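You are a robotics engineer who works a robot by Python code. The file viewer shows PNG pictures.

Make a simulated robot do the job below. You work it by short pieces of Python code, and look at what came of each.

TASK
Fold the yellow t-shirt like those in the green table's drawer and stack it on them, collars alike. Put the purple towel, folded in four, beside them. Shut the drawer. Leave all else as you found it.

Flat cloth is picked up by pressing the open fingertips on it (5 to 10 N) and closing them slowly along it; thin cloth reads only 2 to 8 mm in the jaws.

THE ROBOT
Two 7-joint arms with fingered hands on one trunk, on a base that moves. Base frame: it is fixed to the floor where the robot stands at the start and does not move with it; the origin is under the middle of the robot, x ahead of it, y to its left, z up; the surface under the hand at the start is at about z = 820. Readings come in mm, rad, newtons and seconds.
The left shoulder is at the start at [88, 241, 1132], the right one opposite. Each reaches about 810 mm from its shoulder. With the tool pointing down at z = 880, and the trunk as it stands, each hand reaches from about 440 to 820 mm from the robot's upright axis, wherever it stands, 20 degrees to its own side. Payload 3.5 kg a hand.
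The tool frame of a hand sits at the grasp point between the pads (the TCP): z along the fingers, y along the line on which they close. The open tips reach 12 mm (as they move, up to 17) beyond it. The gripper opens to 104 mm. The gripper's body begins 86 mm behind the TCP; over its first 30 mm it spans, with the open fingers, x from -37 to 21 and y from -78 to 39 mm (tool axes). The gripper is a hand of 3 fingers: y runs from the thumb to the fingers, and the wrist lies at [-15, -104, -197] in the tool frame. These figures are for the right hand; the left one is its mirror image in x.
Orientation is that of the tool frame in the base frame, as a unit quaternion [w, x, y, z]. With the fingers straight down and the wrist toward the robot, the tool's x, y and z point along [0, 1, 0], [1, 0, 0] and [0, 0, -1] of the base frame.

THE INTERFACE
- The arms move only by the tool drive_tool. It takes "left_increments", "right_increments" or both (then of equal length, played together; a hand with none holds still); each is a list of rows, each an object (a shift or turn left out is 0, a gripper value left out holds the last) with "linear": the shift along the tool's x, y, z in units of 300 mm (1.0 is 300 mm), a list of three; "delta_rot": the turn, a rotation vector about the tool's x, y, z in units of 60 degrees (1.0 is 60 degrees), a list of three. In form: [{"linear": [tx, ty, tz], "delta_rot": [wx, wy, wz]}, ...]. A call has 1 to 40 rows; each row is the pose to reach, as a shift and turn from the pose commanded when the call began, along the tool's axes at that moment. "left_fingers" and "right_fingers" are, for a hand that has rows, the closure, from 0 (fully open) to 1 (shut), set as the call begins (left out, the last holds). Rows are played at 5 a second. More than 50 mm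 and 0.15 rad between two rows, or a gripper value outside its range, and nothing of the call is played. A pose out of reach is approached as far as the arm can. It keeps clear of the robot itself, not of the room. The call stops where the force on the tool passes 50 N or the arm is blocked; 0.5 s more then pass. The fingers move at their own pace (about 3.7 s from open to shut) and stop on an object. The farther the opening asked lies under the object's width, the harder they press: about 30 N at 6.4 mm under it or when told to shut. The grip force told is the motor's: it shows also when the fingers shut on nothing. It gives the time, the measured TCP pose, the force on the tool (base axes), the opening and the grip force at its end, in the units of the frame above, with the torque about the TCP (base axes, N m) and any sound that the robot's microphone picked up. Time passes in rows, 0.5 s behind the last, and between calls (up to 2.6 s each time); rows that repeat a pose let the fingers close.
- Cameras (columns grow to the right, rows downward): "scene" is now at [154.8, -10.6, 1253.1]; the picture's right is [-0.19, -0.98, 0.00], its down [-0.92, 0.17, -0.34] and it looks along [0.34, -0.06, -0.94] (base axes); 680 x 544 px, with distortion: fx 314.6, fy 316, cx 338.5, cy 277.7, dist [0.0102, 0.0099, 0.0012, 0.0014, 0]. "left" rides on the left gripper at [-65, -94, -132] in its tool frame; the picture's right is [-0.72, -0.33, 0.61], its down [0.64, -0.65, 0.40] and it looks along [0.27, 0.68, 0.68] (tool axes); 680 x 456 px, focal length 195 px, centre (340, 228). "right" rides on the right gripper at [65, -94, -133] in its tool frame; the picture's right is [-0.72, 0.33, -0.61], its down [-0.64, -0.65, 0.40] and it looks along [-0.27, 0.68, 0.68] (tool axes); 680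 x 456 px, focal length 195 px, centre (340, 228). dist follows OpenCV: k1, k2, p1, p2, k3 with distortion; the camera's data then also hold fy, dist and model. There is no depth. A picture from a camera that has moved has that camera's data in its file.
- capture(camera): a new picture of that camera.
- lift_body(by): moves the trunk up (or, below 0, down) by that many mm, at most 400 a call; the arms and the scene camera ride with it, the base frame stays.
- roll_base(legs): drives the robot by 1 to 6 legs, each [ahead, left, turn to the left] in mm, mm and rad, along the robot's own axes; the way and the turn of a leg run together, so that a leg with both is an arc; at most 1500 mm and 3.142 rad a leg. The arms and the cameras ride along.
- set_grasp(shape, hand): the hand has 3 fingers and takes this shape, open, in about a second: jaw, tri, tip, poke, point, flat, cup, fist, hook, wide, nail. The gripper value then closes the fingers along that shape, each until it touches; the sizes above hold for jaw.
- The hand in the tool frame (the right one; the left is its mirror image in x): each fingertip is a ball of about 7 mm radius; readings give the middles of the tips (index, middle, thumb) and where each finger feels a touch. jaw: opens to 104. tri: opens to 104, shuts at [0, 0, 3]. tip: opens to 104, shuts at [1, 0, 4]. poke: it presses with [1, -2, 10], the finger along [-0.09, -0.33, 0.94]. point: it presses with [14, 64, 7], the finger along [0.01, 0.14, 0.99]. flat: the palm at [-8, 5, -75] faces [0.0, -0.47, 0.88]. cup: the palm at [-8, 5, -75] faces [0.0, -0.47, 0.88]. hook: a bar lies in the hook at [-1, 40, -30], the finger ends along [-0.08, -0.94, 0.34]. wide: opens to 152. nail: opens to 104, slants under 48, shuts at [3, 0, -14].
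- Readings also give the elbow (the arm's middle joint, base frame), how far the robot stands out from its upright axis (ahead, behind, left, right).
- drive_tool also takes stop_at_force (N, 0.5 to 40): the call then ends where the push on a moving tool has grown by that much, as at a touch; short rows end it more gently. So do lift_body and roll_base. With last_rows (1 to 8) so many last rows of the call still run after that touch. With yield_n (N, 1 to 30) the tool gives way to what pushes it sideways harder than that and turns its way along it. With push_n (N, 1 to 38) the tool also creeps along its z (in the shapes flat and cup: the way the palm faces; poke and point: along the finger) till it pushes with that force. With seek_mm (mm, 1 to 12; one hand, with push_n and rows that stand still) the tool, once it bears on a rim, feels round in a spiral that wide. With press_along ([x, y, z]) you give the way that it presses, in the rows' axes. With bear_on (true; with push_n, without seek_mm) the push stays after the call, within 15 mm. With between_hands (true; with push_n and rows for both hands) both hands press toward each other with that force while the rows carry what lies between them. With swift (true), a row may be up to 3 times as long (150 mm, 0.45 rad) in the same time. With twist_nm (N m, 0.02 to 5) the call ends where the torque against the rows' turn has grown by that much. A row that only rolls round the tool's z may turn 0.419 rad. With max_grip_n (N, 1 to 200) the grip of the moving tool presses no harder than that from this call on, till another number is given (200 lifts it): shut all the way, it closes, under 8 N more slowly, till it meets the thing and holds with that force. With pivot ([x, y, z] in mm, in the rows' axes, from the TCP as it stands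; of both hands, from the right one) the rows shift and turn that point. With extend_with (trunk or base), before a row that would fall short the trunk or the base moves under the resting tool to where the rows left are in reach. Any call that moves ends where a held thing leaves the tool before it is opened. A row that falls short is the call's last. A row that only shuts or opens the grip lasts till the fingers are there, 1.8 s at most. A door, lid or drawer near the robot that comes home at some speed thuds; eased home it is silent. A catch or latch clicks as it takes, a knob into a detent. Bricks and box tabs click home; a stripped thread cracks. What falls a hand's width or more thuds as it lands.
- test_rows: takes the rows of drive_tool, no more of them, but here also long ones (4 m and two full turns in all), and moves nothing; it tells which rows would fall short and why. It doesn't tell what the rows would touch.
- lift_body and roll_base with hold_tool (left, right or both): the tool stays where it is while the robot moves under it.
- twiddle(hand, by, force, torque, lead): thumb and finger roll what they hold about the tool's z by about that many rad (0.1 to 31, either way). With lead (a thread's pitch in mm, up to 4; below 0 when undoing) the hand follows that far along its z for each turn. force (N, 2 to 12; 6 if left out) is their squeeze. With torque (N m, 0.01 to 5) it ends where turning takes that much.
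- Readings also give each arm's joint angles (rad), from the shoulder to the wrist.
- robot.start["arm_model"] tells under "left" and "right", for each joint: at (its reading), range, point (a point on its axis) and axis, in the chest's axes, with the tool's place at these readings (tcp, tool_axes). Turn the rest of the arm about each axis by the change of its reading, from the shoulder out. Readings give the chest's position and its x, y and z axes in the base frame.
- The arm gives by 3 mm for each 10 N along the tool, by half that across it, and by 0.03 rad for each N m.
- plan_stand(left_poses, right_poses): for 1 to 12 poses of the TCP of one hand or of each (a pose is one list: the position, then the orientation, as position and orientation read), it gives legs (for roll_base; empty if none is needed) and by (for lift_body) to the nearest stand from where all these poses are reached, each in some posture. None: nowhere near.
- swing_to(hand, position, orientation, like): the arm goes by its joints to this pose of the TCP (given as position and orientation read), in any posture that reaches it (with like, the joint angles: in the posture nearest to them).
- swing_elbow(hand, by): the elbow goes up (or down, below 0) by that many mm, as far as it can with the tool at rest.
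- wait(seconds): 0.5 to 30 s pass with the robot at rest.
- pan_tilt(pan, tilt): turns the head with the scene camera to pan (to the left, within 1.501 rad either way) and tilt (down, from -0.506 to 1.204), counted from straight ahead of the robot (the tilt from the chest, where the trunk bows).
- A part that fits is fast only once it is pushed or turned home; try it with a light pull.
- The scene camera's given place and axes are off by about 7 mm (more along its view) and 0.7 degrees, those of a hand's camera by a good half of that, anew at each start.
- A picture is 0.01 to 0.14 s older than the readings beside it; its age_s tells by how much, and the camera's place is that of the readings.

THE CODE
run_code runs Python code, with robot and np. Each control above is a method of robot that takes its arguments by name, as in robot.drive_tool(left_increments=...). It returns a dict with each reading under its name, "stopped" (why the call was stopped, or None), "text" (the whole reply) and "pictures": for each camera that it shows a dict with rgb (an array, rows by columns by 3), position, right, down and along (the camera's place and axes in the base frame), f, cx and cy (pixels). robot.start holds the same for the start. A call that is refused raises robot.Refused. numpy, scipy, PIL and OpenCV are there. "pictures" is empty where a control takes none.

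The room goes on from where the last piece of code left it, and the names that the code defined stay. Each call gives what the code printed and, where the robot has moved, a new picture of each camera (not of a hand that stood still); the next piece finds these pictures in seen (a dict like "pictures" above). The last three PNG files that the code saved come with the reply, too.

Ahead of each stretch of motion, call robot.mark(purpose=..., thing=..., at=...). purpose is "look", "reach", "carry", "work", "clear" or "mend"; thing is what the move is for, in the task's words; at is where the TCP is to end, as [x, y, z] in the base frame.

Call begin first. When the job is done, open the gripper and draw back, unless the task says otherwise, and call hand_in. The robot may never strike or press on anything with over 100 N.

Request:
begin()

```text
The code runs in /workdir/runs/start0.
t: 0.0
left_position: [519.1, 107.4, 893.5]
left_orientation: [0.0, 0.707, 0.707, 0.0]
left_ft_force: [0.0, 0.0, 0.0]
left_torque: [0.0, 0.0, 0.0]
left_finger_gap: 103.5
left_gripper_force: 0.0
left_shape: jaw
left_fingertips: [[-6.2, 58.2, 2.4], [10.8, 59.0, 4.0], [-0.3, -58.5, 1.9]]
left_joint angles: [1.41, 0.602, -1.311, 2.056, -2.44, 1.611, -1.819]
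left_elbow: [339.0, 388.0, 1047.0]
right_position: [437.7, -289.4, 885.7]
right_orientation: [0.0, 0.707, 0.707, 0.0]
right_ft_force: [0.0, 0.0, 0.0]
right_torque: [0.0, 0.0, 0.0]
right_finger_gap: 103.5
right_gripper_force: 0.1
right_shape: jaw
right_fingertips: [[6.1, 58.2, 3.0], [-10.9, 58.7, 4.6], [0.3, -58.7, 1.5]]
right_joint angles: [0.564, 1.182, -0.443, 2.426, -2.375, 1.435, -2.192]
right_elbow: [158.0, -515.0, 1024.0]
trunk travel left (down, up): [-229.0, 525.0]
robot x, y, heading: [2.3, -1.1, 0.008]
stands out: [600.0, 240.0, 450.0, 590.0]
chest position: [68.7, -0.0, 1135.5]
chest axes: [[0.9816, 0.0, -0.1909], [0.0, 1.0, 0.0], [0.1909, 0.0, 0.9816]]
head pan, tilt: [-0.187, 1.22]
at 0 s; pictures: scene, right, left
```

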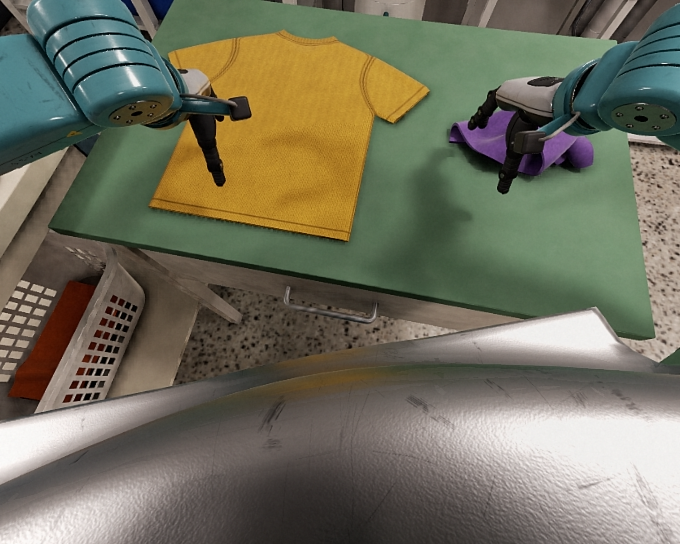

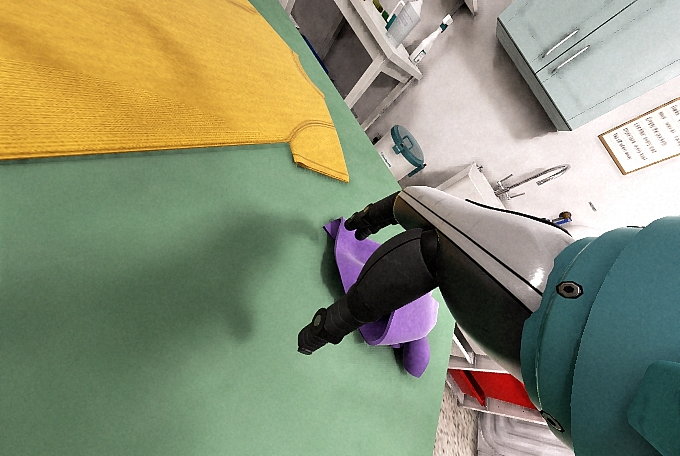

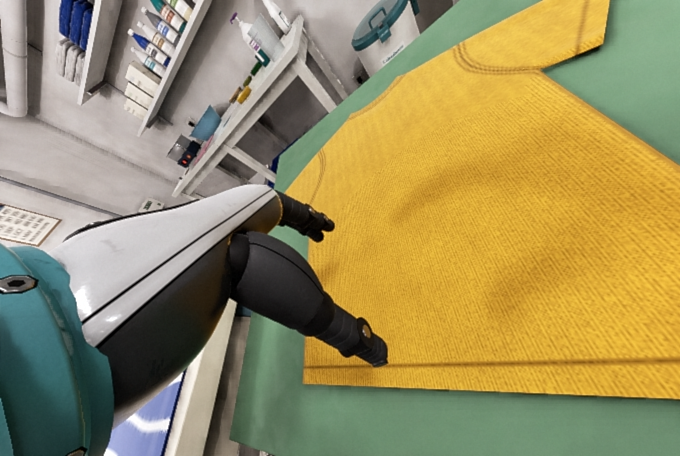

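```python
import numpy as np, cv2, json
from PIL import Image
s=robot.start
print({k:v for k,v in s.items() if k not in('pictures','text','arm_model')})
for k,p in s['pictures'].items():
    print(k,{a:(b if a!='rgb' else b.shape) for a,b in p.items()})
print(s['arm_model'])
print([m for m in dir(robot) if not m.startswith('_')])
import os; print(os.getcwd(), os.listdir('.'))
im=s['pictures']['scene']['rgb']
Image.fromarray(im).resize((1360,1088),Image.LANCZOS).save('s0.png')
```

```text
{'stopped': None, 't': 0.0, 'left_position': [519.1, 107.4, 893.5], 'left_orientation': [0.0, 0.707, 0.707, 0.0], 'left_ft_force': [0.0, 0.0, 0.0], 'left_torque': [0.0, 0.0, 0.0], 'left_finger_gap': 103.5, 'left_gripper_force': 0.0, 'left_shape': 'jaw', 'left_fingertips': [[-6.2, 58.2, 2.4], [10.8, 59.0, 4.0], [-0.3, -58.5, 1.9]], 'left_joint angles': [1.41, 0.602, -1.311, 2.056, -2.44, 1.611, -1.819], 'left_elbow': [339.0, 388.0, 1047.0], 'right_position': [437.7, -289.4, 885.7], 'right_orientation': [0.0, 0.707, 0.707, 0.0], 'right_ft_force': [0.0, 0.0, 0.0], 'right_torque': [0.0, 0.0, 0.0], 'right_finger_gap': 103.5, 'right_gripper_force': 0.1, 'right_shape': 'jaw', 'right_fingertips': [[6.1, 58.2, 3.0], [-10.9, 58.7, 4.6], [0.3, -58.7, 1.5]], 'right_joint angles': [0.564, 1.182, -0.443, 2.426, -2.375, 1.435, -2.192], 'right_elbow': [158.0, -515.0, 1024.0], 'trunk travel left (down, up)': [-229.0, 525.0], 'robot x, y, heading': [2.3, -1.1, 0.008], 'stands out': [600.0, 240.0, 450.0, 590.0], 'chest position': [68.7, -0.0, 1135.5], 'chest axes': [[0.9816, 0.0, -0.1909], [0.0, 1.0, 0.0], [0.1909, 0.0, 0.9816]], 'head pan, tilt': [-0.187, 1.22]}
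scene {'position': array([ 154.8,  -10.6, 1253.1]), 'right': array([-0.1851, -0.9827,  0.    ]), 'down': array([-0.9228,  0.1738, -0.3438]), 'along': array([ 0.3379, -0.0636, -0.939 ]), 'f': 314.6, 'cx': 338.5, 'cy': 277.7, 'fy': 316.0, 'dist': array([0.0102, 0.0099, 0.0012, 0.0014, 0.    ]), 'model': 'radial', 'age_s': 0.043, 'rgb': (544, 680, 3)}
right {'position': array([ 342.6, -224.3, 1018.7]), 'right': array([ 0.3253, -0.719 ,  0.6142]), 'down': array([-0.653 , -0.6407, -0.404 ]), 'along': array([ 0.684 , -0.2696, -0.6779]), 'f': 194.9, 'cx': 340.0, 'cy': 228.0, 'age_s': 0.033, 'rgb': (456, 680, 3)}
left {'position': array([ 425. ,   41.7, 1026.3]), 'right': array([-0.3263, -0.7193, -0.6133]), 'down': array([-0.6521,  0.641 , -0.405 ]), 'along': array([ 0.6843,  0.2677, -0.6782]), 'f': 194.9, 'cx': 340.0, 'cy': 228.0, 'age_s': 0.046, 'rgb': (456, 680, 3)}
{'left': {'at': [1.41058, 0.60179, -1.31109, 2.056, -2.43962, 1.61042, -1.81828], 'range': [[-1.15192, 2.96706], [-0.40143, 2.56563], [-2.56563, 2.56563], [0.03491, 2.51327], [-2.86234, 2.86234], [-2.00713, 2.00713], [-3.00197, 3.00197]], 'point': [[20.0, 173.5, 0.0], [20.0, 240.5, 0.0], [93.6, 291.7, -11.9], [282.1, 388.4, -34.9], [322.6, 305.8, -17.4], [348.0, 122.4, 22.0], [388.9, 122.4, -14.8]], 'axis': [[0.0, -1.0, 0.0], [0.1595, 0.0, 0.9872], [-0.8138, -0.5661, 0.1315], [-0.0107, -0.2116, -0.9773], [-0.1345, 0.9688, -0.2083], [0.6481, 0.245, 0.7211], [-0.7437, -0.0005, 0.6685]], 'slides': [False, False, False, False, False, False, False], 'tcp': [488.3, 107.4, -151.6], 'tool_axes': [[-0.0004, 1.0, 0.0003], [0.9815, 0.0003, 0.1916], [0.1916, 0.0004, -0.9815]]}, 'right': {'at': [0.56374, 1.18176, -0.44401, 2.42671, -2.37452, 1.43449, -2.19231], 'range': [[-1.15192, 2.96706], [-0.40143, 2.56563], [-2.56563, 2.56563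], [0.03491, 2.51327], [-2.86234, 2.86234], [-2.00713, 2.00713], [-3.00197, 3.00197]], 'point': [[20.0, -173.5, 0.0], [20.0, -240.5, 0.0], [38.3, -324.2, -29.0], [109.1, -514.9, -92.5], [177.5, -457.0, -65.2], [269.6, -304.5, -1.2], [310.5, -304.5, -38.0]], 'axis': [[0.0, -1.0, 0.0], [-0.8453, 0.0, -0.5343], [0.2026, -0.9253, -0.3206], [-0.0833, -0.3425, 0.9358], [0.4865, 0.8056, 0.3381], [-0.5436, 0.5821, -0.6047], [0.7437, 0.0001, -0.6685]], 'slides': [False, False, False, False, False, False, False], 'tcp': [409.9, -289.4, -174.8], 'tool_axes': [[-0.0002, 1.0, -0.0001], [0.9815, 0.0002, 0.1917], [0.1917, 0.0, -0.9815]]}}
['Refused', 'start']
/workdir/runs/start0 ['now.json', '.link', '.new', '.mark', '.shown', 'printed.txt', 'pics']
at 0 s; pictures: s0.png
```

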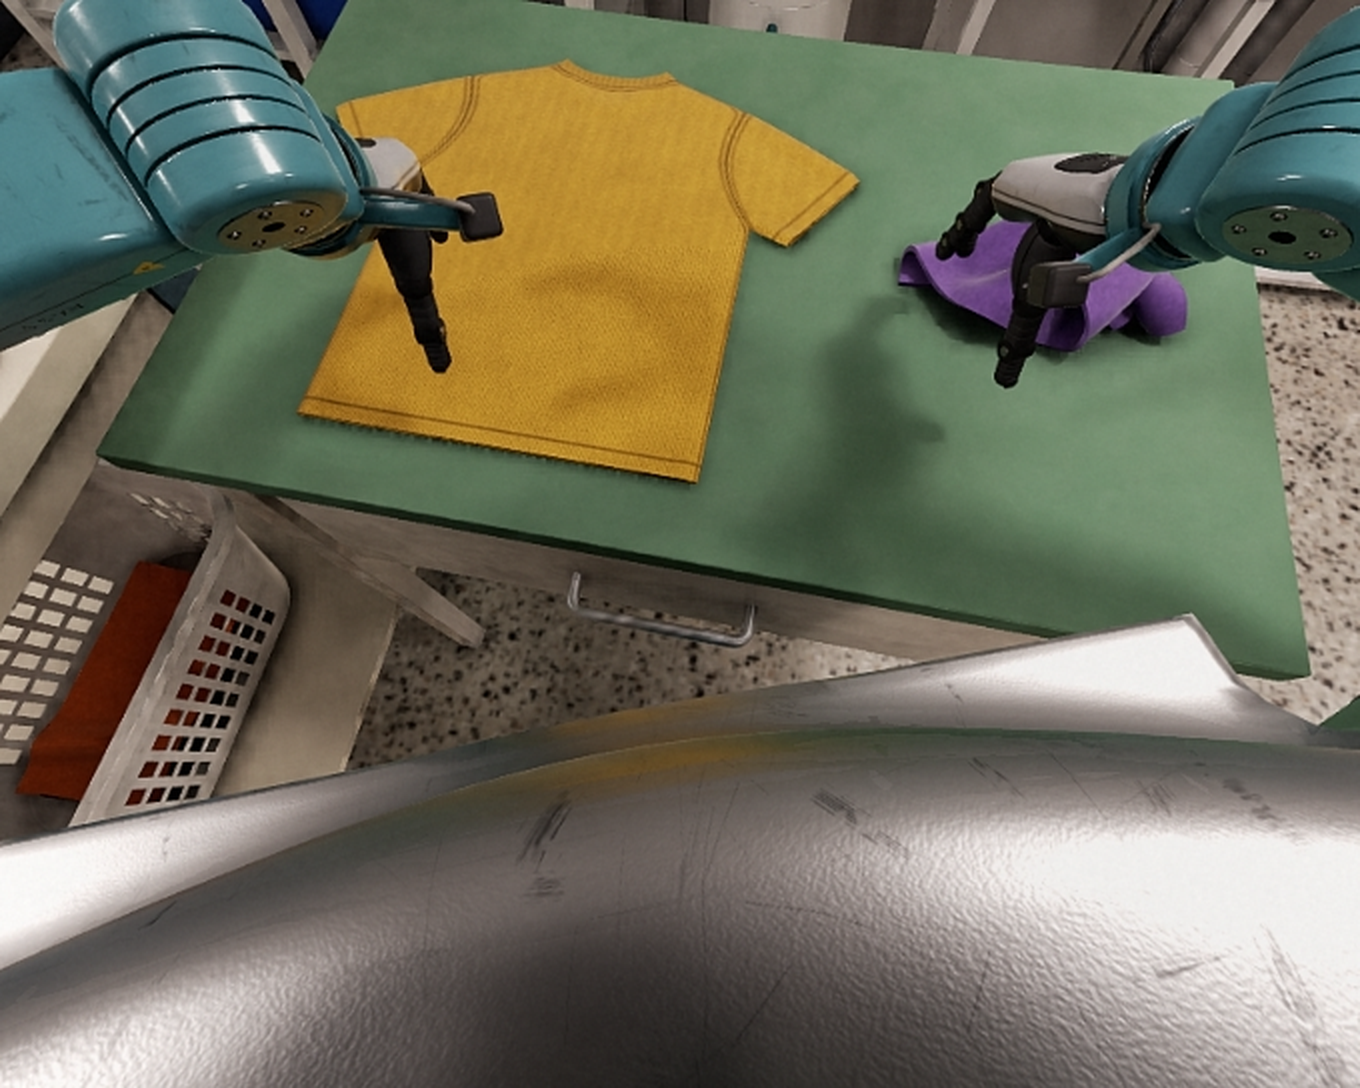

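```python
from scipy.spatial.transform import Rotation as Rot, Slerp
from PIL import ImageDraw
np.set_printoptions(precision=1,suppress=True)
def Kd(p):
    K=np.array([[p['f'],0,p['cx']],[0,p.get('fy',p['f']),p['cy']],[0,0,1.]])
    return K,np.array(p.get('dist',np.zeros(5)),float)
def ray(p,u,v):
    K,d=Kd(p)
    x,y=cv2.undistortPoints(np.array([[[u,v]]],float),K,d)[0,0]
    r=np.array(p['right'])*x+np.array(p['down'])*y+np.array(p['along'])
    return np.array(p['position'],float),r/np.linalg.norm(r)
def bp(p,u,v,z=820):
    o,r=ray(p,u,v); return o+r*(z-o[2])/r[2]
def proj(p,P):
    K,d=Kd(p); P=np.atleast_2d(np.array(P,float))-np.array(p['position'])
    C=np.stack([P@p['right'],P@p['down'],P@p['along']],1)
    z=np.maximum(C[:,2],1e-3)
    x=C[:,0]/z;y=C[:,1]/z;r2=x*x+y*y
    k=1+d[0]*r2+d[1]*r2*r2+d[4]*r2**3
    xd=x*k+2*d[2]*x*y+d[3]*(r2+2*x*x); yd=y*k+d[2]*(r2+2*y*y)+2*d[3]*x*y
    uv=np.stack([K[0,0]*xd+K[0,2],K[1,1]*yd+K[1,2]],1)
    uv[C[:,2]<1]=-1e4
    return uv
def tri(*obs):
    A=np.zeros((3,3));b=np.zeros(3);L=[]
    for p,u,v in obs:
        o,r=ray(p,u,v);M=np.eye(3)-np.outer(r,r);A+=M;b+=M@o;L.append((o,M))
    X=np.linalg.solve(A,b)
    return X,[round(float(np.linalg.norm(M@(X-o))),1) for o,M in L]
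def ortho(p,z=820,xr=(250,950),yr=(-600,550),sc=1.2,name=None,grid=50):
    H=int((xr[1]-xr[0])*sc);W=int((yr[1]-yr[0])*sc)
    X=xr[1]-np.arange(H)/sc;Y=yr[1]-np.arange(W)/sc
    XX,YY=np.meshgrid(X,Y,indexing='ij')
    uv=proj(p,np.stack([XX.ravel(),YY.ravel(),np.full(XX.size,z)],1)).astype(np.float32)
    im=cv2.remap(p['rgb'],uv[:,0].reshape(H,W),uv[:,1].reshape(H,W),cv2.INTER_CUBIC)
    if name:
        I=Image.fromarray(im);D=ImageDraw.Draw(I,'RGBA')
        for x in range(int(np.ceil(xr[0]/grid)*grid),int(xr[1]),grid):
            r=(xr[1]-x)*sc;D.line([(0,r),(W,r)],fill=(255,255,255,60));D.text((2,r-11),str(x),fill=(255,255,0))
        for y in range(int(np.ceil(yr[0]/grid)*grid),int(yr[1]),grid):
            c=(yr[1]-y)*sc;D.line([(c,0),(c,H)],fill=(255,255,255,60));D.text((c+2,2),str(y),fill=(255,255,0))
        I.save(name)
    return im
def crop(p,box,k=3,name='c.png'):
    I=Image.fromarray(p['rgb']).crop(box);I=I.resize((I.width*k,I.height*k),Image.BICUBIC)
    D=ImageDraw.Draw(I,'RGBA')
    st=20
    for u in range((box[0]//st+1)*st,box[2],st):
        c=(u-box[0]+.5)*k;D.line([(c,0),(c,8)],fill=(255,255,0));D.text((c+2,8),str(u),fill=(255,255,0))
    for v in range((box[1]//st+1)*st,box[3],st):
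        c=(v-box[1]+.5)*k;D.line([(0,c),(8,c)],fill=(255,255,0));D.text((10,c-5),str(v),fill=(255,255,0))
    I.save(name)
P0=s['pictures']
ortho(P0['scene'],name='o0.png');ortho(P0['right'],name='o1.png');ortho(P0['left'],name='o2.png')
```

```text
at 0 s; pictures: o0.png, o1.png, o2.png
```

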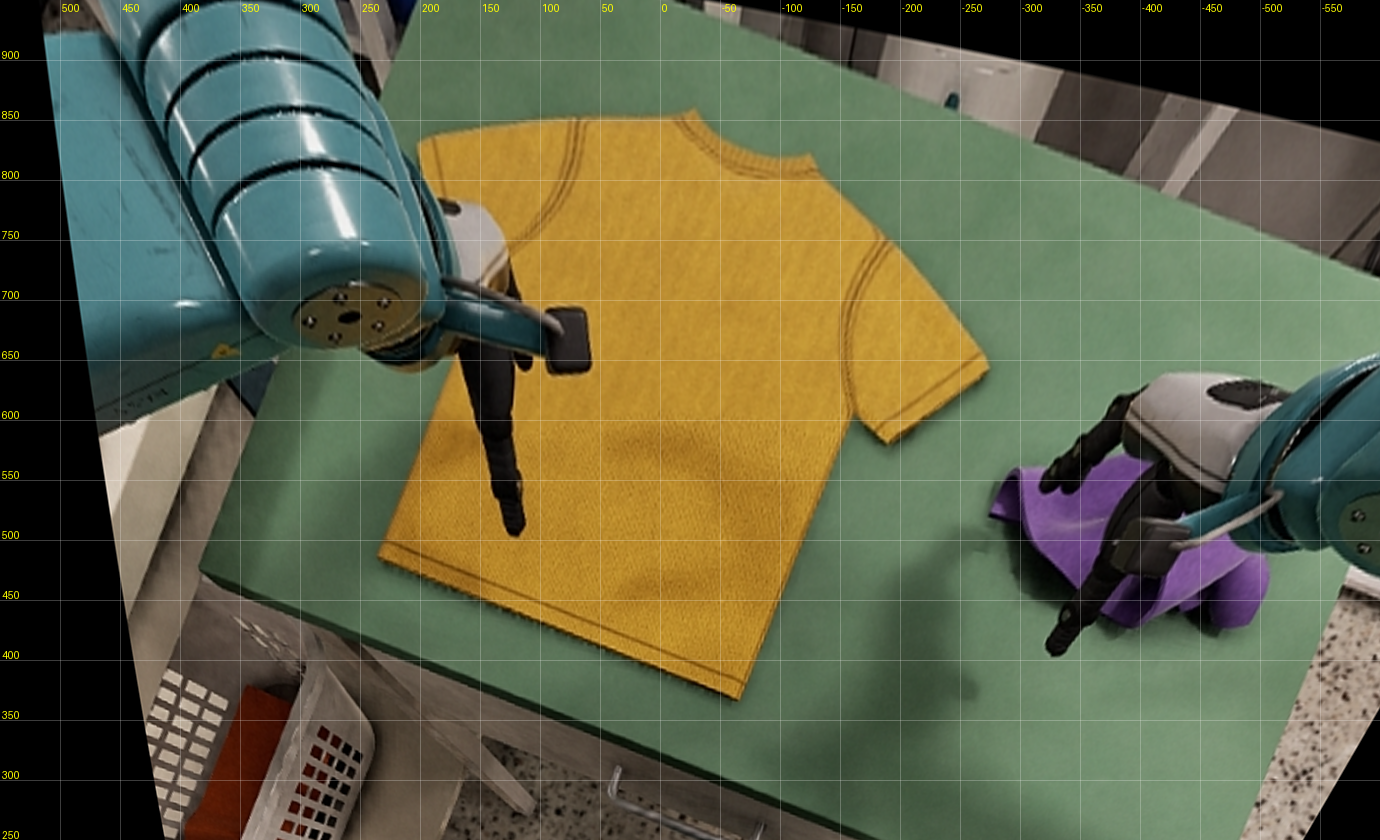

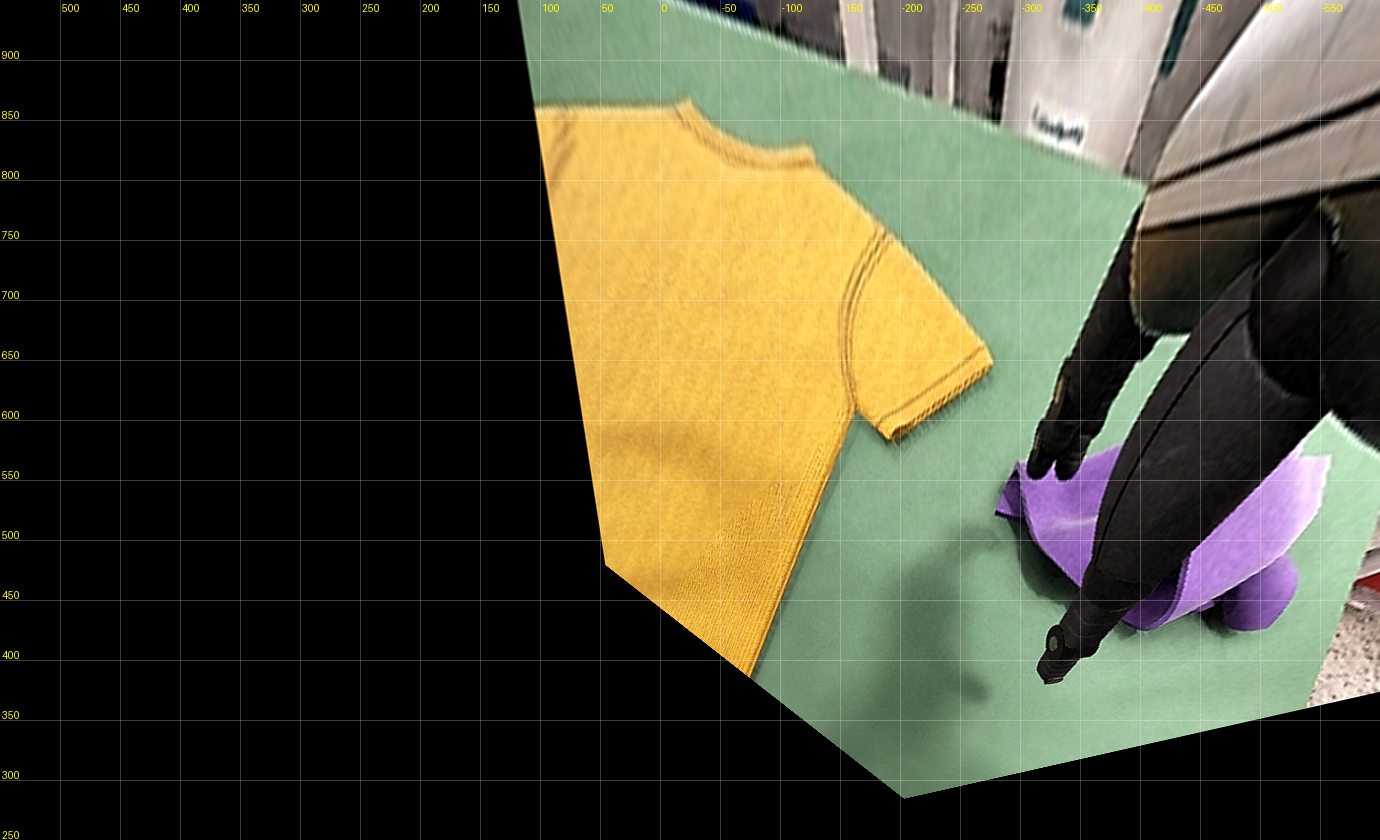

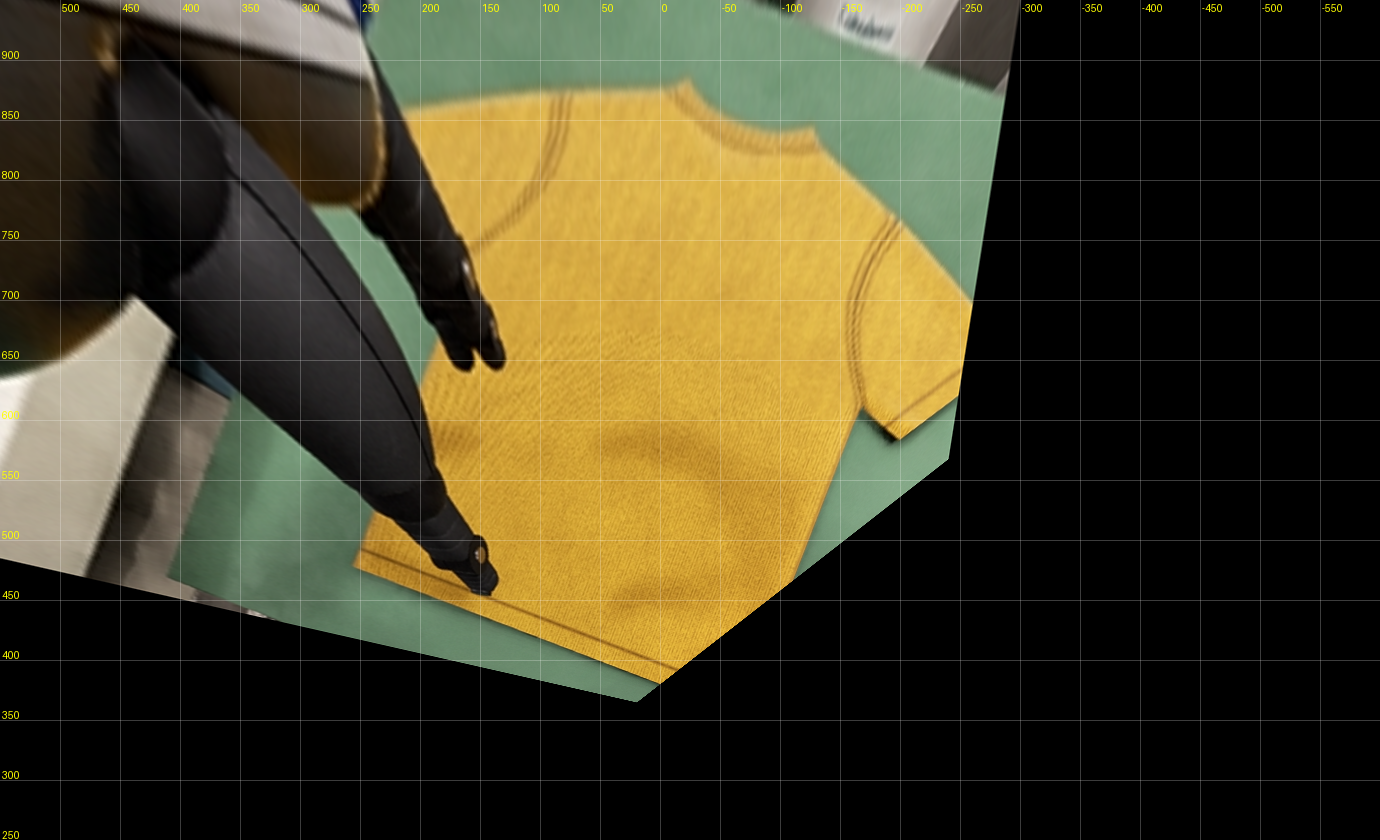

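```python
S=P0['scene']
for n,(u,v) in dict(FL=(49,227),FR=(654,336),BR=(616,41),hemL=(149,206),hemR=(349,240),slR1=(429,91),slR2=(394,123),pitR=(374,117),colL=(283,30),colR=(335,36),slL=(168,53)).items():
    print(n,bp(S,u,v))
print(tri((S,149,206),(P0['left'],304,383)))
print(tri((S,429,91),(P0['right'],348,182)))
print(tri((S,374,117),(P0['right'],290,143),(P0['left'],541,70)))
print(tri((S,394,123),(P0['right'],295,165),(P0['left'],603,43)))
print(tri((S,49,227),(P0['left'],230,440)))
crop(S,(240,250,420,350),6,'c1.png')
crop(S,(420,80,640,210),6,'c2.png')
crop(P0['right'],(290,190,470,400),5,'c3.png')
```

```text
FL [474.8 382.5 820. ]
FR [ 151.1 -441.1  820. ]
BR [ 691.2 -659.2  820. ]
hemL [485.8 234.5 820. ]
hemR [367.9 -67.1 820. ]
slR1 [ 641.3 -273.   820. ]
slR2 [ 579.6 -190.9  820. ]
pitR [ 599.8 -159.1  820. ]
colL [857.  -27.4 820. ]
colR [ 820.3 -128.2  820. ]
slL [830.6 201.9 820. ]
(array([468.8, 222.4, 846.4]), [3.1, 3.1])
(array([ 646.4, -276.2,  817.8]), [2.0, 2.0])
(array([ 606.7, -164. ,  819.4]), [5.6, 3.0, 2.8])
(array([ 579.5, -193.4,  821.6]), [2.9, 1.9, 3.1])
(array([461.3, 365.1, 841.9]), [2.3, 2.3])
at 0 s; pictures: c1.png, c2.png, c3.png
```

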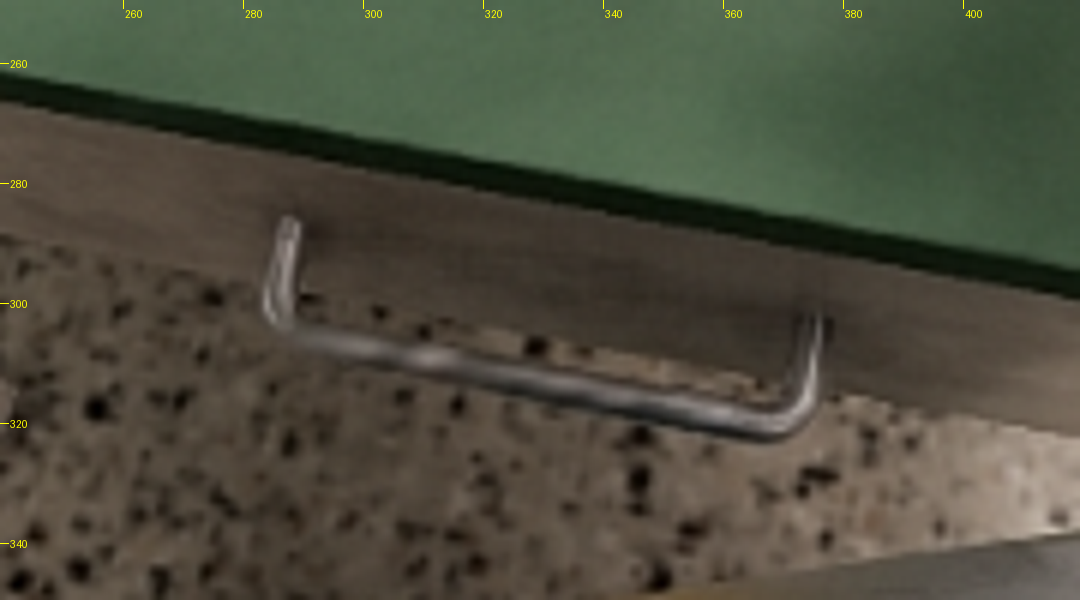

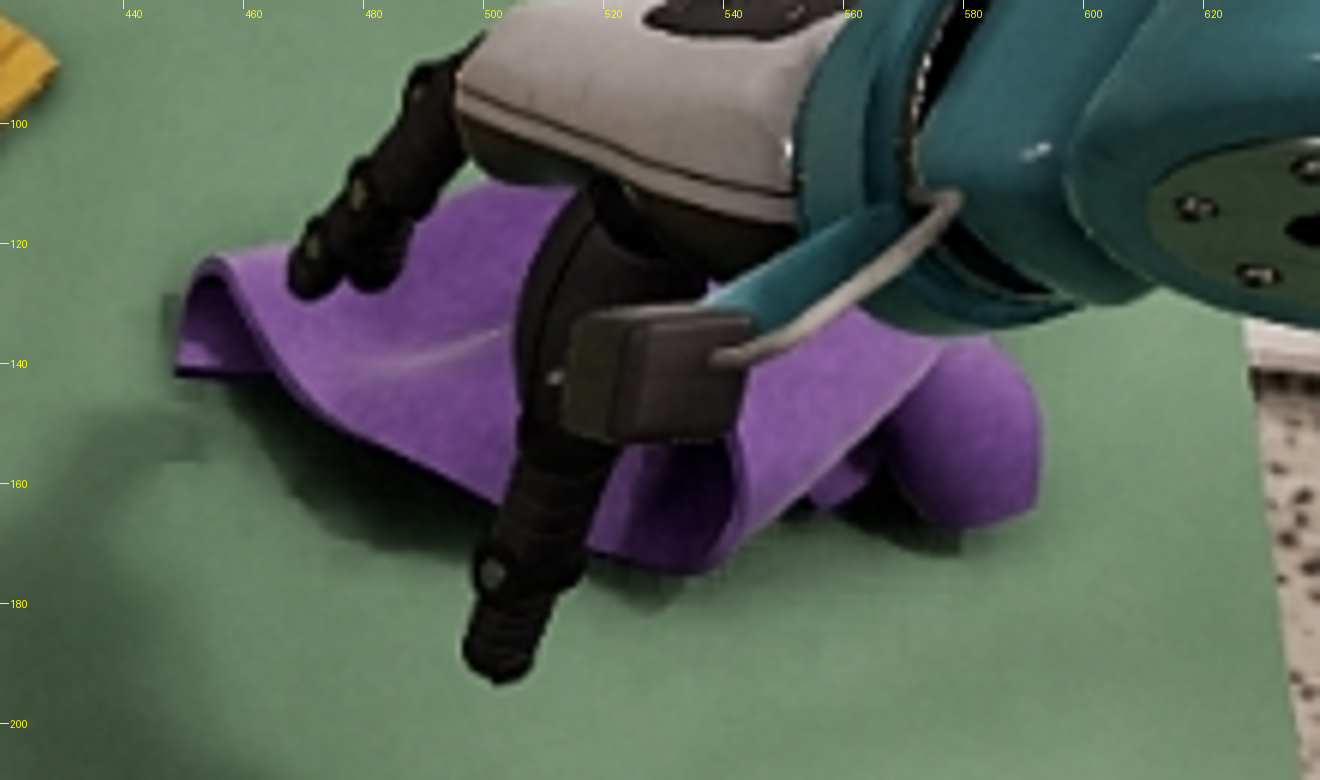

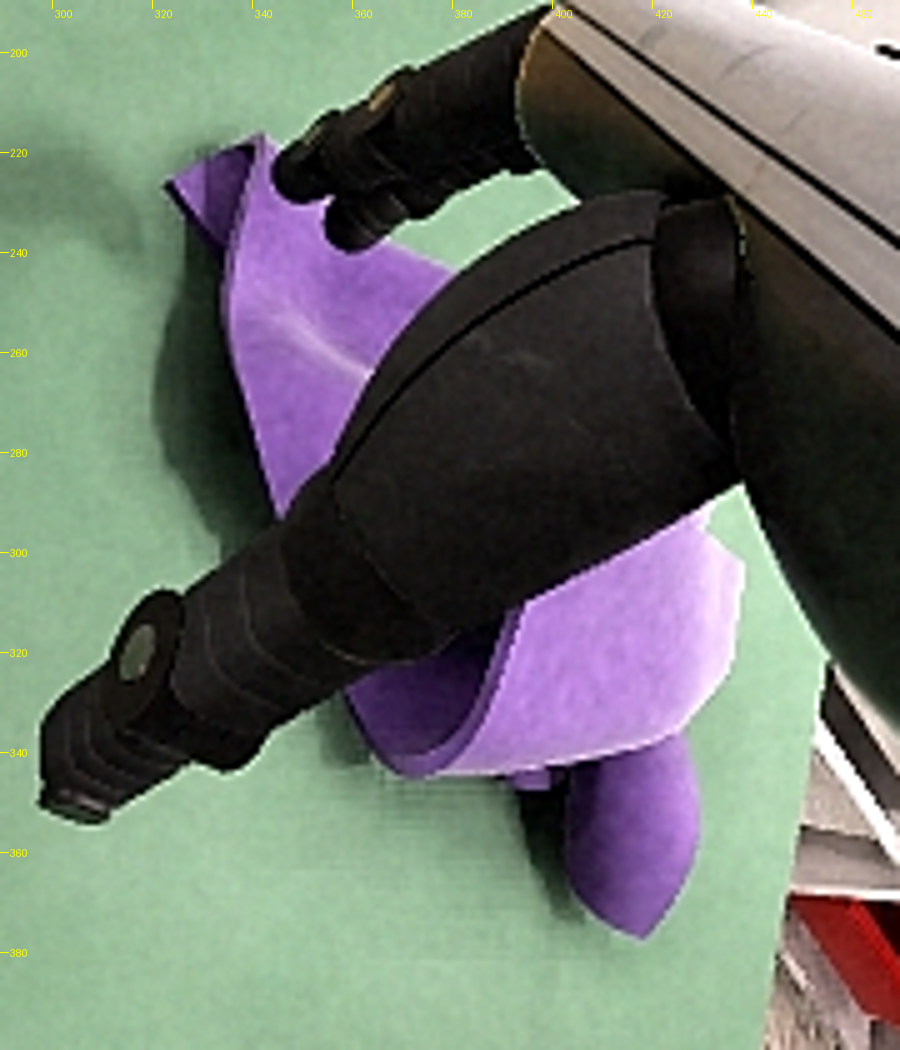

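```python
robot.mark(purpose="look",thing="room beside and behind me, before backing off from the drawer",at=s['right_position'])
r=robot.pan_tilt(pan=-1.45,tilt=0.85); print(r['text'][-300:])
PR=robot.capture(camera='scene')['pictures']['scene']
r=robot.pan_tilt(pan=1.45,tilt=0.85)
PL=robot.capture(camera='scene')['pictures']['scene']
Image.fromarray(PR['rgb']).resize((1020,816)).save('a.png');Image.fromarray(PL['rgb']).resize((1020,816)).save('b.png')
print(PR['position'],PL['position'])
```

```text
lbow: [158.0, -515.0, 1024.0]
trunk travel left (down, up): [-229.0, 525.0]
robot x, y, heading: [2.3, -1.1, 0.008]
stands out: [600.0, 240.0, 450.0, 590.0]
chest position: [68.7, -0.0, 1135.5]
chest axes: [[0.9816, 0.0, -0.1909], [0.0, 1.0, 0.0], [0.1909, 0.0, 0.9816]]
head pan, tilt: [-1.45, 0.85]
[ 108.6  -83.  1279.4] [ 108.6   82.9 1279.4]
at 5 s; pictures: scene, a.png, b.png
```

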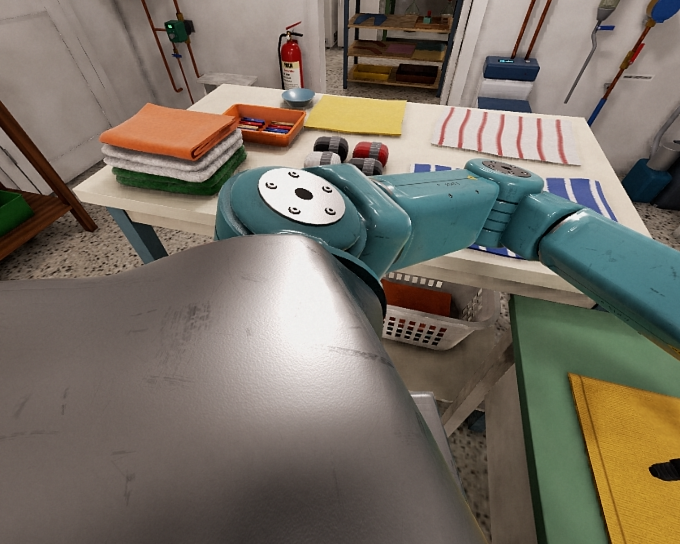

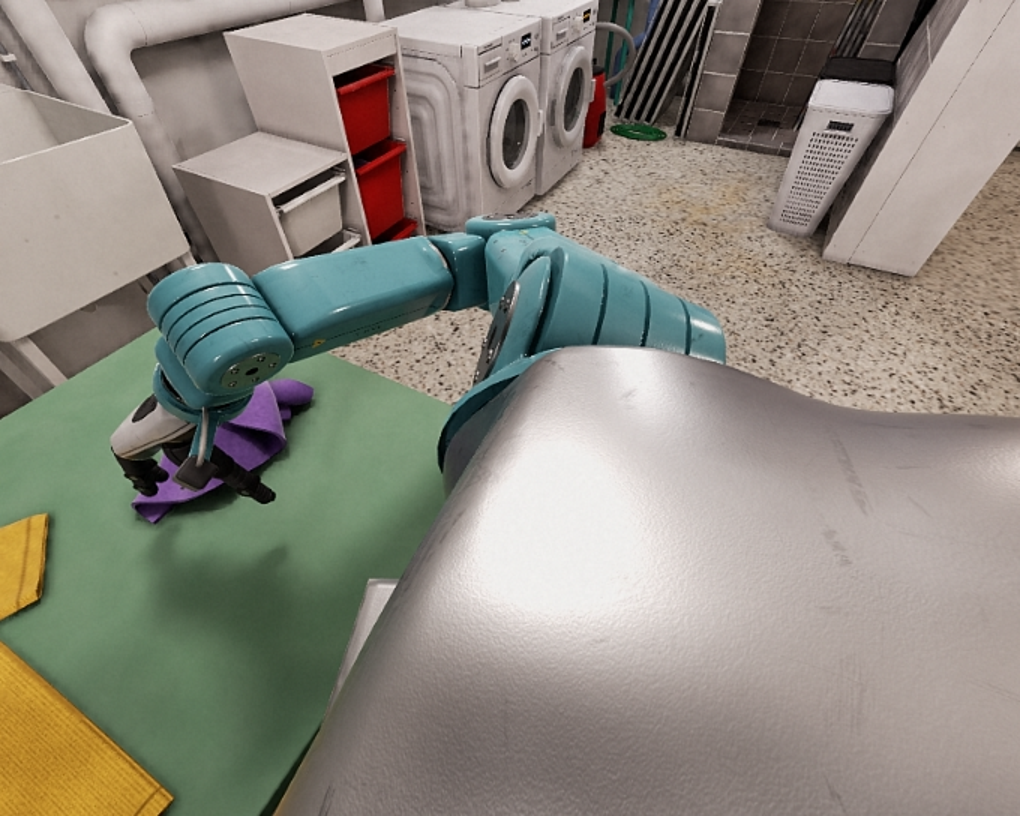

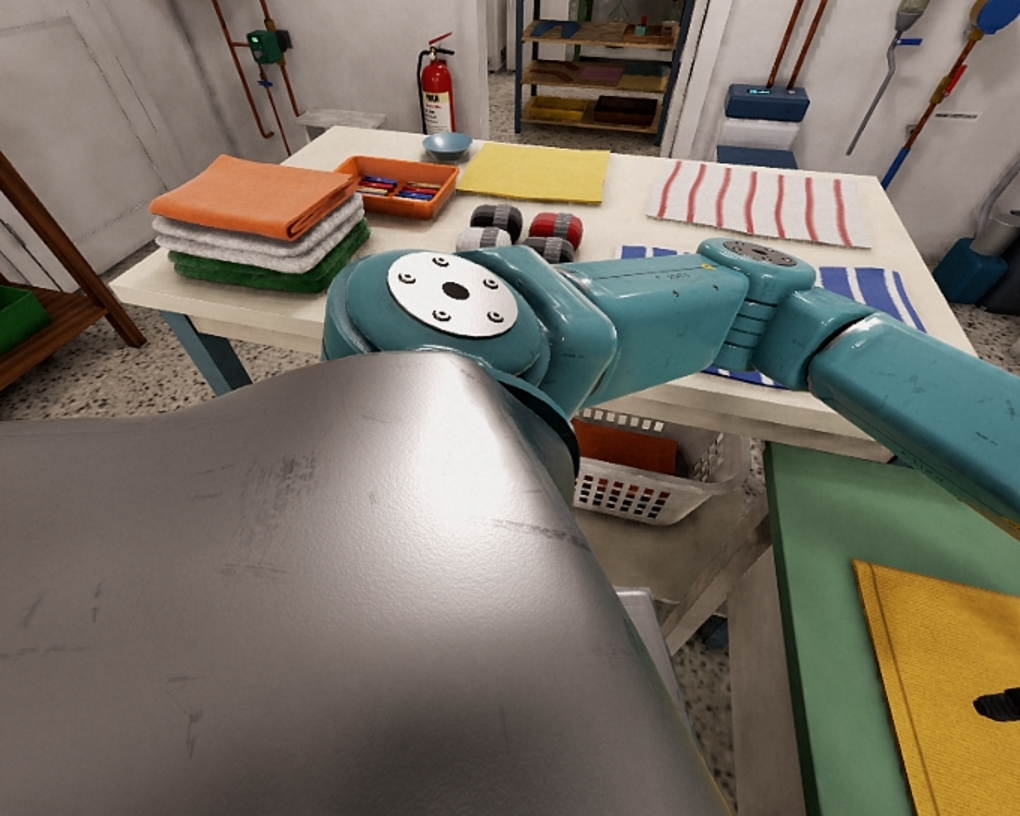

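```python
TH=np.radians(-21.45); O=np.array([313.,-29.3])
U=np.array([np.cos(TH),np.sin(TH),0]);V=np.array([-np.sin(TH),np.cos(TH),0]);Z=np.array([0,0,1.])
def T(P):
    P=np.array(P,float);d=P-np.array([O[0],O[1],0]);return np.stack([d@U,d@V,d@Z],-1)
def B(u,v,z): return np.array([O[0],O[1],0])+u*U+v*V+z*Z
for z in (800,850,900):
    print(z,[bp(PL,*uv,z) for uv in [(74,190),(400,258),(590,292),(218,85),(586,117)]])
    print('  T',[T(bp(PL,*uv,z)) for uv in [(74,190),(400,258),(590,292),(218,85),(586,117)]])
print('edge in S', [bp(S,*uv,850) for uv in [(0,232),(66,150)]])
for z in (700,720,740,760):
    print(z,[T(bp(S,*uv,z)) for uv in [(287.5,287),(375.5,303),(326,313),(326,306)]])
print('robot',T([2.3,-1.1,0]))
print([T(bp(S,*uv)) for uv in [(149,206),(349,240),(429,91),(394,123),(374,117),(283,30),(335,36),(168,53)]])
print([T(bp(PL,*uv)) for uv in [(569,374),(511,295),(545,543)]])
print([T(bp(PR,*uv)) for uv in [(114,534),(32,343),(175,543)]])
print('wooden',bp(PL,92,230,0),T(bp(PL,92,230,0)), bp(PR,610,183,0))
```

```text
800 [array([-500.2,  890.6,  800. ]), array([296.3, 540.6, 800. ]), array([635.5, 407.3, 800. ]), array([-227.2, 1658.7,  800. ]), array([1123.2, 1149.9,  800. ])]
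  T [array([-1093.3,   558.8,   800. ]), array([-223.9,  524.3,  800. ]), array([140.5, 524.3, 800. ]), array([-1120.1,  1373.5,   800. ]), array([ 322.9, 1393.8,  800. ])]
850 [array([-436.7,  806.4,  850. ]), array([276.7, 492.9, 850. ]), array([580.5, 373.5, 850. ]), array([-192.2, 1494.4,  850. ]), array([1017.4, 1038.6,  850. ])]
  T [array([-1003.4,   503.6,   850. ]), array([-224.7,  472.7,  850. ]), array([101.7, 472.7, 850. ]), array([-1027.4,  1233.4,   850. ]), array([ 265.1, 1251.6,  850. ])]
900 [array([-373.2,  722.1,  900. ]), array([257.2, 445.1, 900. ]), array([525.6, 339.6, 900. ]), array([-157.2, 1330. ,  900. ]), array([911.6, 927.3, 900. ])]
  T [array([-913.5,  448.4,  900. ]), array([-225.5,  421.1,  900. ]), array([ 63. , 421.1, 900. ]), array([-934.7, 1093.2,  900. ]), array([ 207.3, 1109.3,  900. ])]
edge in S [array([456.1, 419.2, 850. ]), array([589.9, 345.4, 850. ])]
700 [array([  9.3,  86.9, 700. ]), array([  9.6, -77.7, 700. ]), array([-25.4,   7. , 700. ]), array([-12.8,   9.6, 700. ])]
720 [array([  3.4,  82.3, 720. ]), array([  3.6, -76.4, 720. ]), array([-30.1,   5.3, 720. ]), array([-17.9,   7.8, 720. ])]
740 [array([ -2.5,  77.7, 740. ]), array([ -2.3, -75. , 740. ]), array([-34.7,   3.5, 740. ]), array([-23. ,   5.9, 740. ])]
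760 [array([ -8.5,  73.1, 760. ]), array([ -8.2, -73.7, 760. ]), array([-39.4,   1.8, 760. ]), array([-28.1,   4.1, 760. ])]
robot [-299.5  -87.4    0. ]
[array([ 64.4, 308.8, 820. ]), array([ 64.9, -15.1, 820. ]), array([ 394.7, -106.7,  820. ]), array([307.2, -52.9, 820. ]), array([314.4, -15.9, 820. ]), array([505.7, 200.7, 820. ]), array([508.4,  93.5, 820. ]), array([397.2, 404.4, 820. ])]
[array([ 54.1, 321.1, 820. ]), array([-14.6, 459.5, 820. ]), array([-15.5, 102.7, 820. ])]
[array([ 62.4, -25.8, 820. ]), array([ 392.9, -120.5,  820. ]), array([ -3.9, -51.5, 820. ])]
wooden [-1226.6  1770.3     0. ] [-2091.   1111.9     0. ] [-1584.5 -2329.4     0. ]
at 5 s; pictures: none, as the robot has not moved
```

```python
def q2R(q): return Rot.from_quat([q[1],q[2],q[3],q[0]])
def R2q(R):
    q=R.as_quat(); return [float(q[3]),float(q[0]),float(q[1]),float(q[2])]
def ori(yaw=0,tilt=0,roll=0):
    # table frame; yaw (deg) turns the finger side to the left; tilt: fingertips lean toward the finger side; roll about the closing line
    R0=Rot.from_matrix(np.stack([V,U,-Z],1))
    return Rot.from_rotvec(Z*np.radians(yaw))*R0*Rot.from_rotvec([-np.radians(tilt),0,0])*Rot.from_rotvec([0,np.radians(roll),0])
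def pose(u,v,z,R): return [float(a) for a in B(u,v,z)]+R2q(R)
print(ori(0,45).as_matrix().round(2).tolist())
for tilt in (30,45,60,80):
  for yaw in (0,):
    for pull in (250,330):
        r_=robot.plan_stand(right_poses=[pose(-35,0,740,ori(yaw,tilt)),pose(-35-pull/2,0,740,ori(yaw,tilt)),pose(-35-pull,0,740,ori(yaw,tilt))])
        print(tilt,yaw,pull,r_['text'][:300])
```

```text
[[0.37, 0.66, 0.66], [0.93, -0.26, -0.26], [0.0, 0.71, -0.71]]
30 0 250 legs: [[0.0, 225.0, 0.0]]
by: 100.0
30 0 330 legs: [[0.0, 300.0, 0.0]]
by: 0.0
45 0 250 legs: [[0.0, 300.0, 0.0]]
by: 0.0
45 0 330 legs: [[-75.0, 300.0, 0.0]]
by: 0.0
60 0 250 legs: [[0.0, 300.0, 0.0]]
by: 0.0
60 0 330 legs: [[-75.0, 300.0, 0.0]]
by: 0.0
80 0 250 legs: [[0.0, 300.0, 0.0]]
by: -100.0
80 0 330 legs: [[-75.0, 300.0, 0.0]]
by: -100.0
at 5 s; pictures: scene
```

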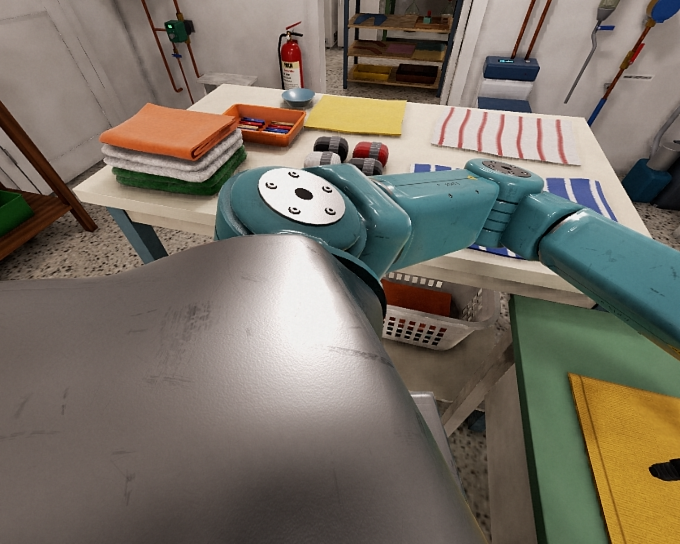

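```python
ST={}
def upd(r):
    global last
    last=r
    for k,v in r.items():
        if k not in('pictures','text'): ST[k]=v
    return r
upd(s);upd(r)
def basepose():
    x,y,h=ST['robot x, y, heading'];t=T([x,y,0]);return np.array([t[0],t[1],np.degrees(h-TH)])
def leg_to(u,v,hdeg=0):
    x,y,h=ST['robot x, y, heading'];P=B(u,v,0);d=np.array([P[0]-x,P[1]-y])
    c,s_=np.cos(h),np.sin(h);d=np.array([c*d[0]+s_*d[1],-s_*d[0]+c*d[1]]);w=TH+np.radians(hdeg)-h
    if abs(w)>1e-4:
        M=np.array([[np.sin(w),-(1-np.cos(w))],[1-np.cos(w),np.sin(w)]])/w;d=np.linalg.solve(M,d)
    return [float(d[0]),float(d[1]),float(w)]
def show(r=None,hands=('left','right')):
    r=r or last
    print('t',r.get('t'),'stopped',r.get('stopped'),'base',basepose(),'chest',ST['chest position'],'trunk',ST['trunk travel left (down, up)'])
    for h in hands:
        R=q2R(ST[h+'_orientation']).as_matrix()
        print(' ',h,'T',T(ST[h+'_position']),'F',np.array([np.array(ST[h+'_ft_force'])@a for a in (U,V,Z)]),'gap',ST[h+'_finger_gap'],'grip',ST[h+'_gripper_force'],'elbow',T(ST[h+'_elbow']),'q',np.round(ST[h+'_joint angles'],2).tolist())
    ex={k:v for k,v in r.items() if k not in s and k not in ('pictures','text')}
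    if ex: print('  extra',ex)
robot.mark(purpose="reach",thing="drawer handle",at=B(-250,0,890).tolist())
upd(robot.pan_tilt(pan=0,tilt=0.85))
L=leg_to(-700,-80,0);print(L)
upd(robot.roll_base(legs=[L]));show();print(last['text'])
```

```text
[-394.2062220637816, 83.85444625029868, -0.38237312455278366]
t 9.5 stopped None base [-701.3  -73.    -0.6] chest [-298.9, 129.5, 1135.5] trunk [-229.0, 525.0]
  left T [-175.9   26.2  893.6] F [-0.1 -0.3 -0.5] gap 103.5 grip 0.0 elbow [-352.3  308.8 1047. ] q [1.41, 0.6, -1.31, 2.06, -2.44, 1.61, -1.82]
  right T [-261.8 -369.6  885.9] F [-0.5  0.1  0. ] gap 103.8 grip 0.0 elbow [-543.4 -591.4 1024. ] q [0.56, 1.18, -0.44, 2.43, -2.37, 1.44, -2.19]
t: 9.5
left_position: [158.9, 59.4, 893.6]
left_orientation: [0.001, 0.83, 0.558, 0.0]
left_ft_force: [-0.2, -0.2, -0.5]
left_torque: [0.0, -0.06, 0.01]
left_finger_gap: 103.5
left_gripper_force: 0.0
left_shape: jaw
left_fingertips: [[-6.2, 58.2, 2.4], [10.8, 59.0, 4.0], [-0.3, -58.5, 1.9]]
left_joint angles: [1.41, 0.602, -1.311, 2.056, -2.44, 1.611, -1.819]
left_elbow: [98.0, 387.0, 1047.0]
right_position: [-65.8, -277.6, 885.9]
right_orientation: [0.001, 0.83, 0.558, 0.0]
right_ft_force: [-0.4, 0.3, 0.0]
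right_torque: [-0.03, -0.06, -0.01]
right_finger_gap: 103.8
right_gripper_force: 0.0
right_shape: jaw
right_fingertips: [[6.1, 58.2, 3.0], [-10.9, 58.7, 4.6], [0.3, -58.7, 1.5]]
right_joint angles: [0.564, 1.182, -0.443, 2.426, -2.374, 1.435, -2.192]
right_elbow: [-409.0, -381.0, 1024.0]
trunk travel left (down, up): [-229.0, 525.0]
robot x, y, heading: [-366.4, 159.2, -0.385]
stands out: [600.0, 240.0, 450.0, 590.0]
chest position: [-298.9, 129.5, 1135.5]
chest axes: [[0.9095, -0.3695, -0.1905], [0.3764, 0.9265, -0.0001], [0.1766, -0.0716, 0.9817]]
head pan, tilt: [0.002, 0.85]
at 9 s; pictures: scene, right, left
```

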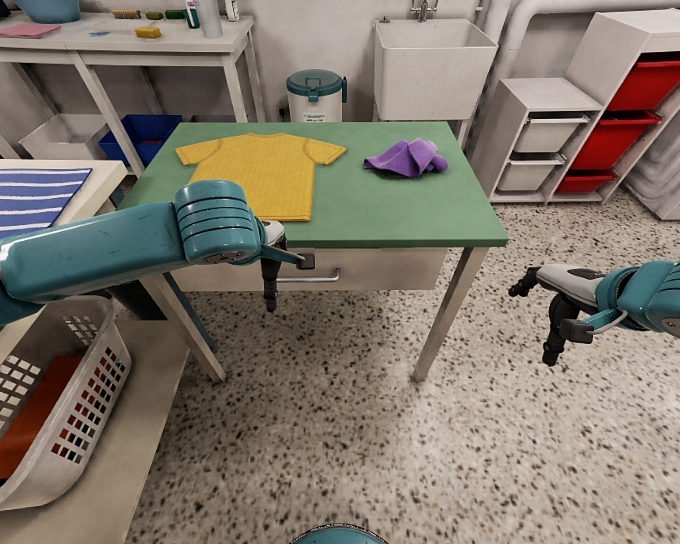

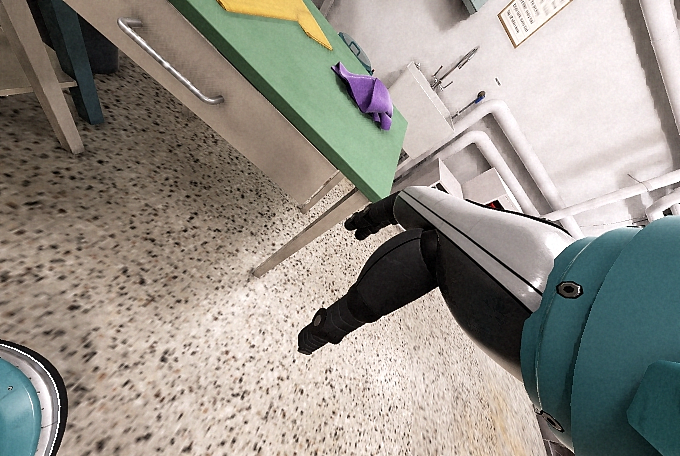

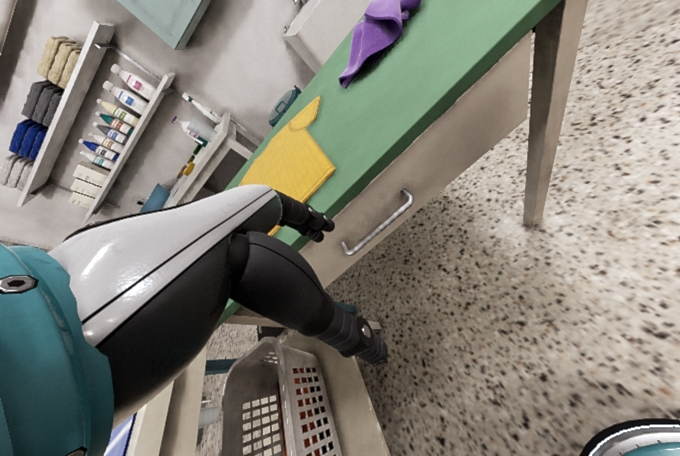

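```python
P1=dict(seen)
crop(P1['scene'],(240,220,400,310),6,'a.png')
crop(P1['left'],(310,160,450,290),6,'b.png')
crop(P1['right'],(100,0,260,130),6,'c.png')
```

```text
at 9 s; pictures: a.png, b.png, c.png
```

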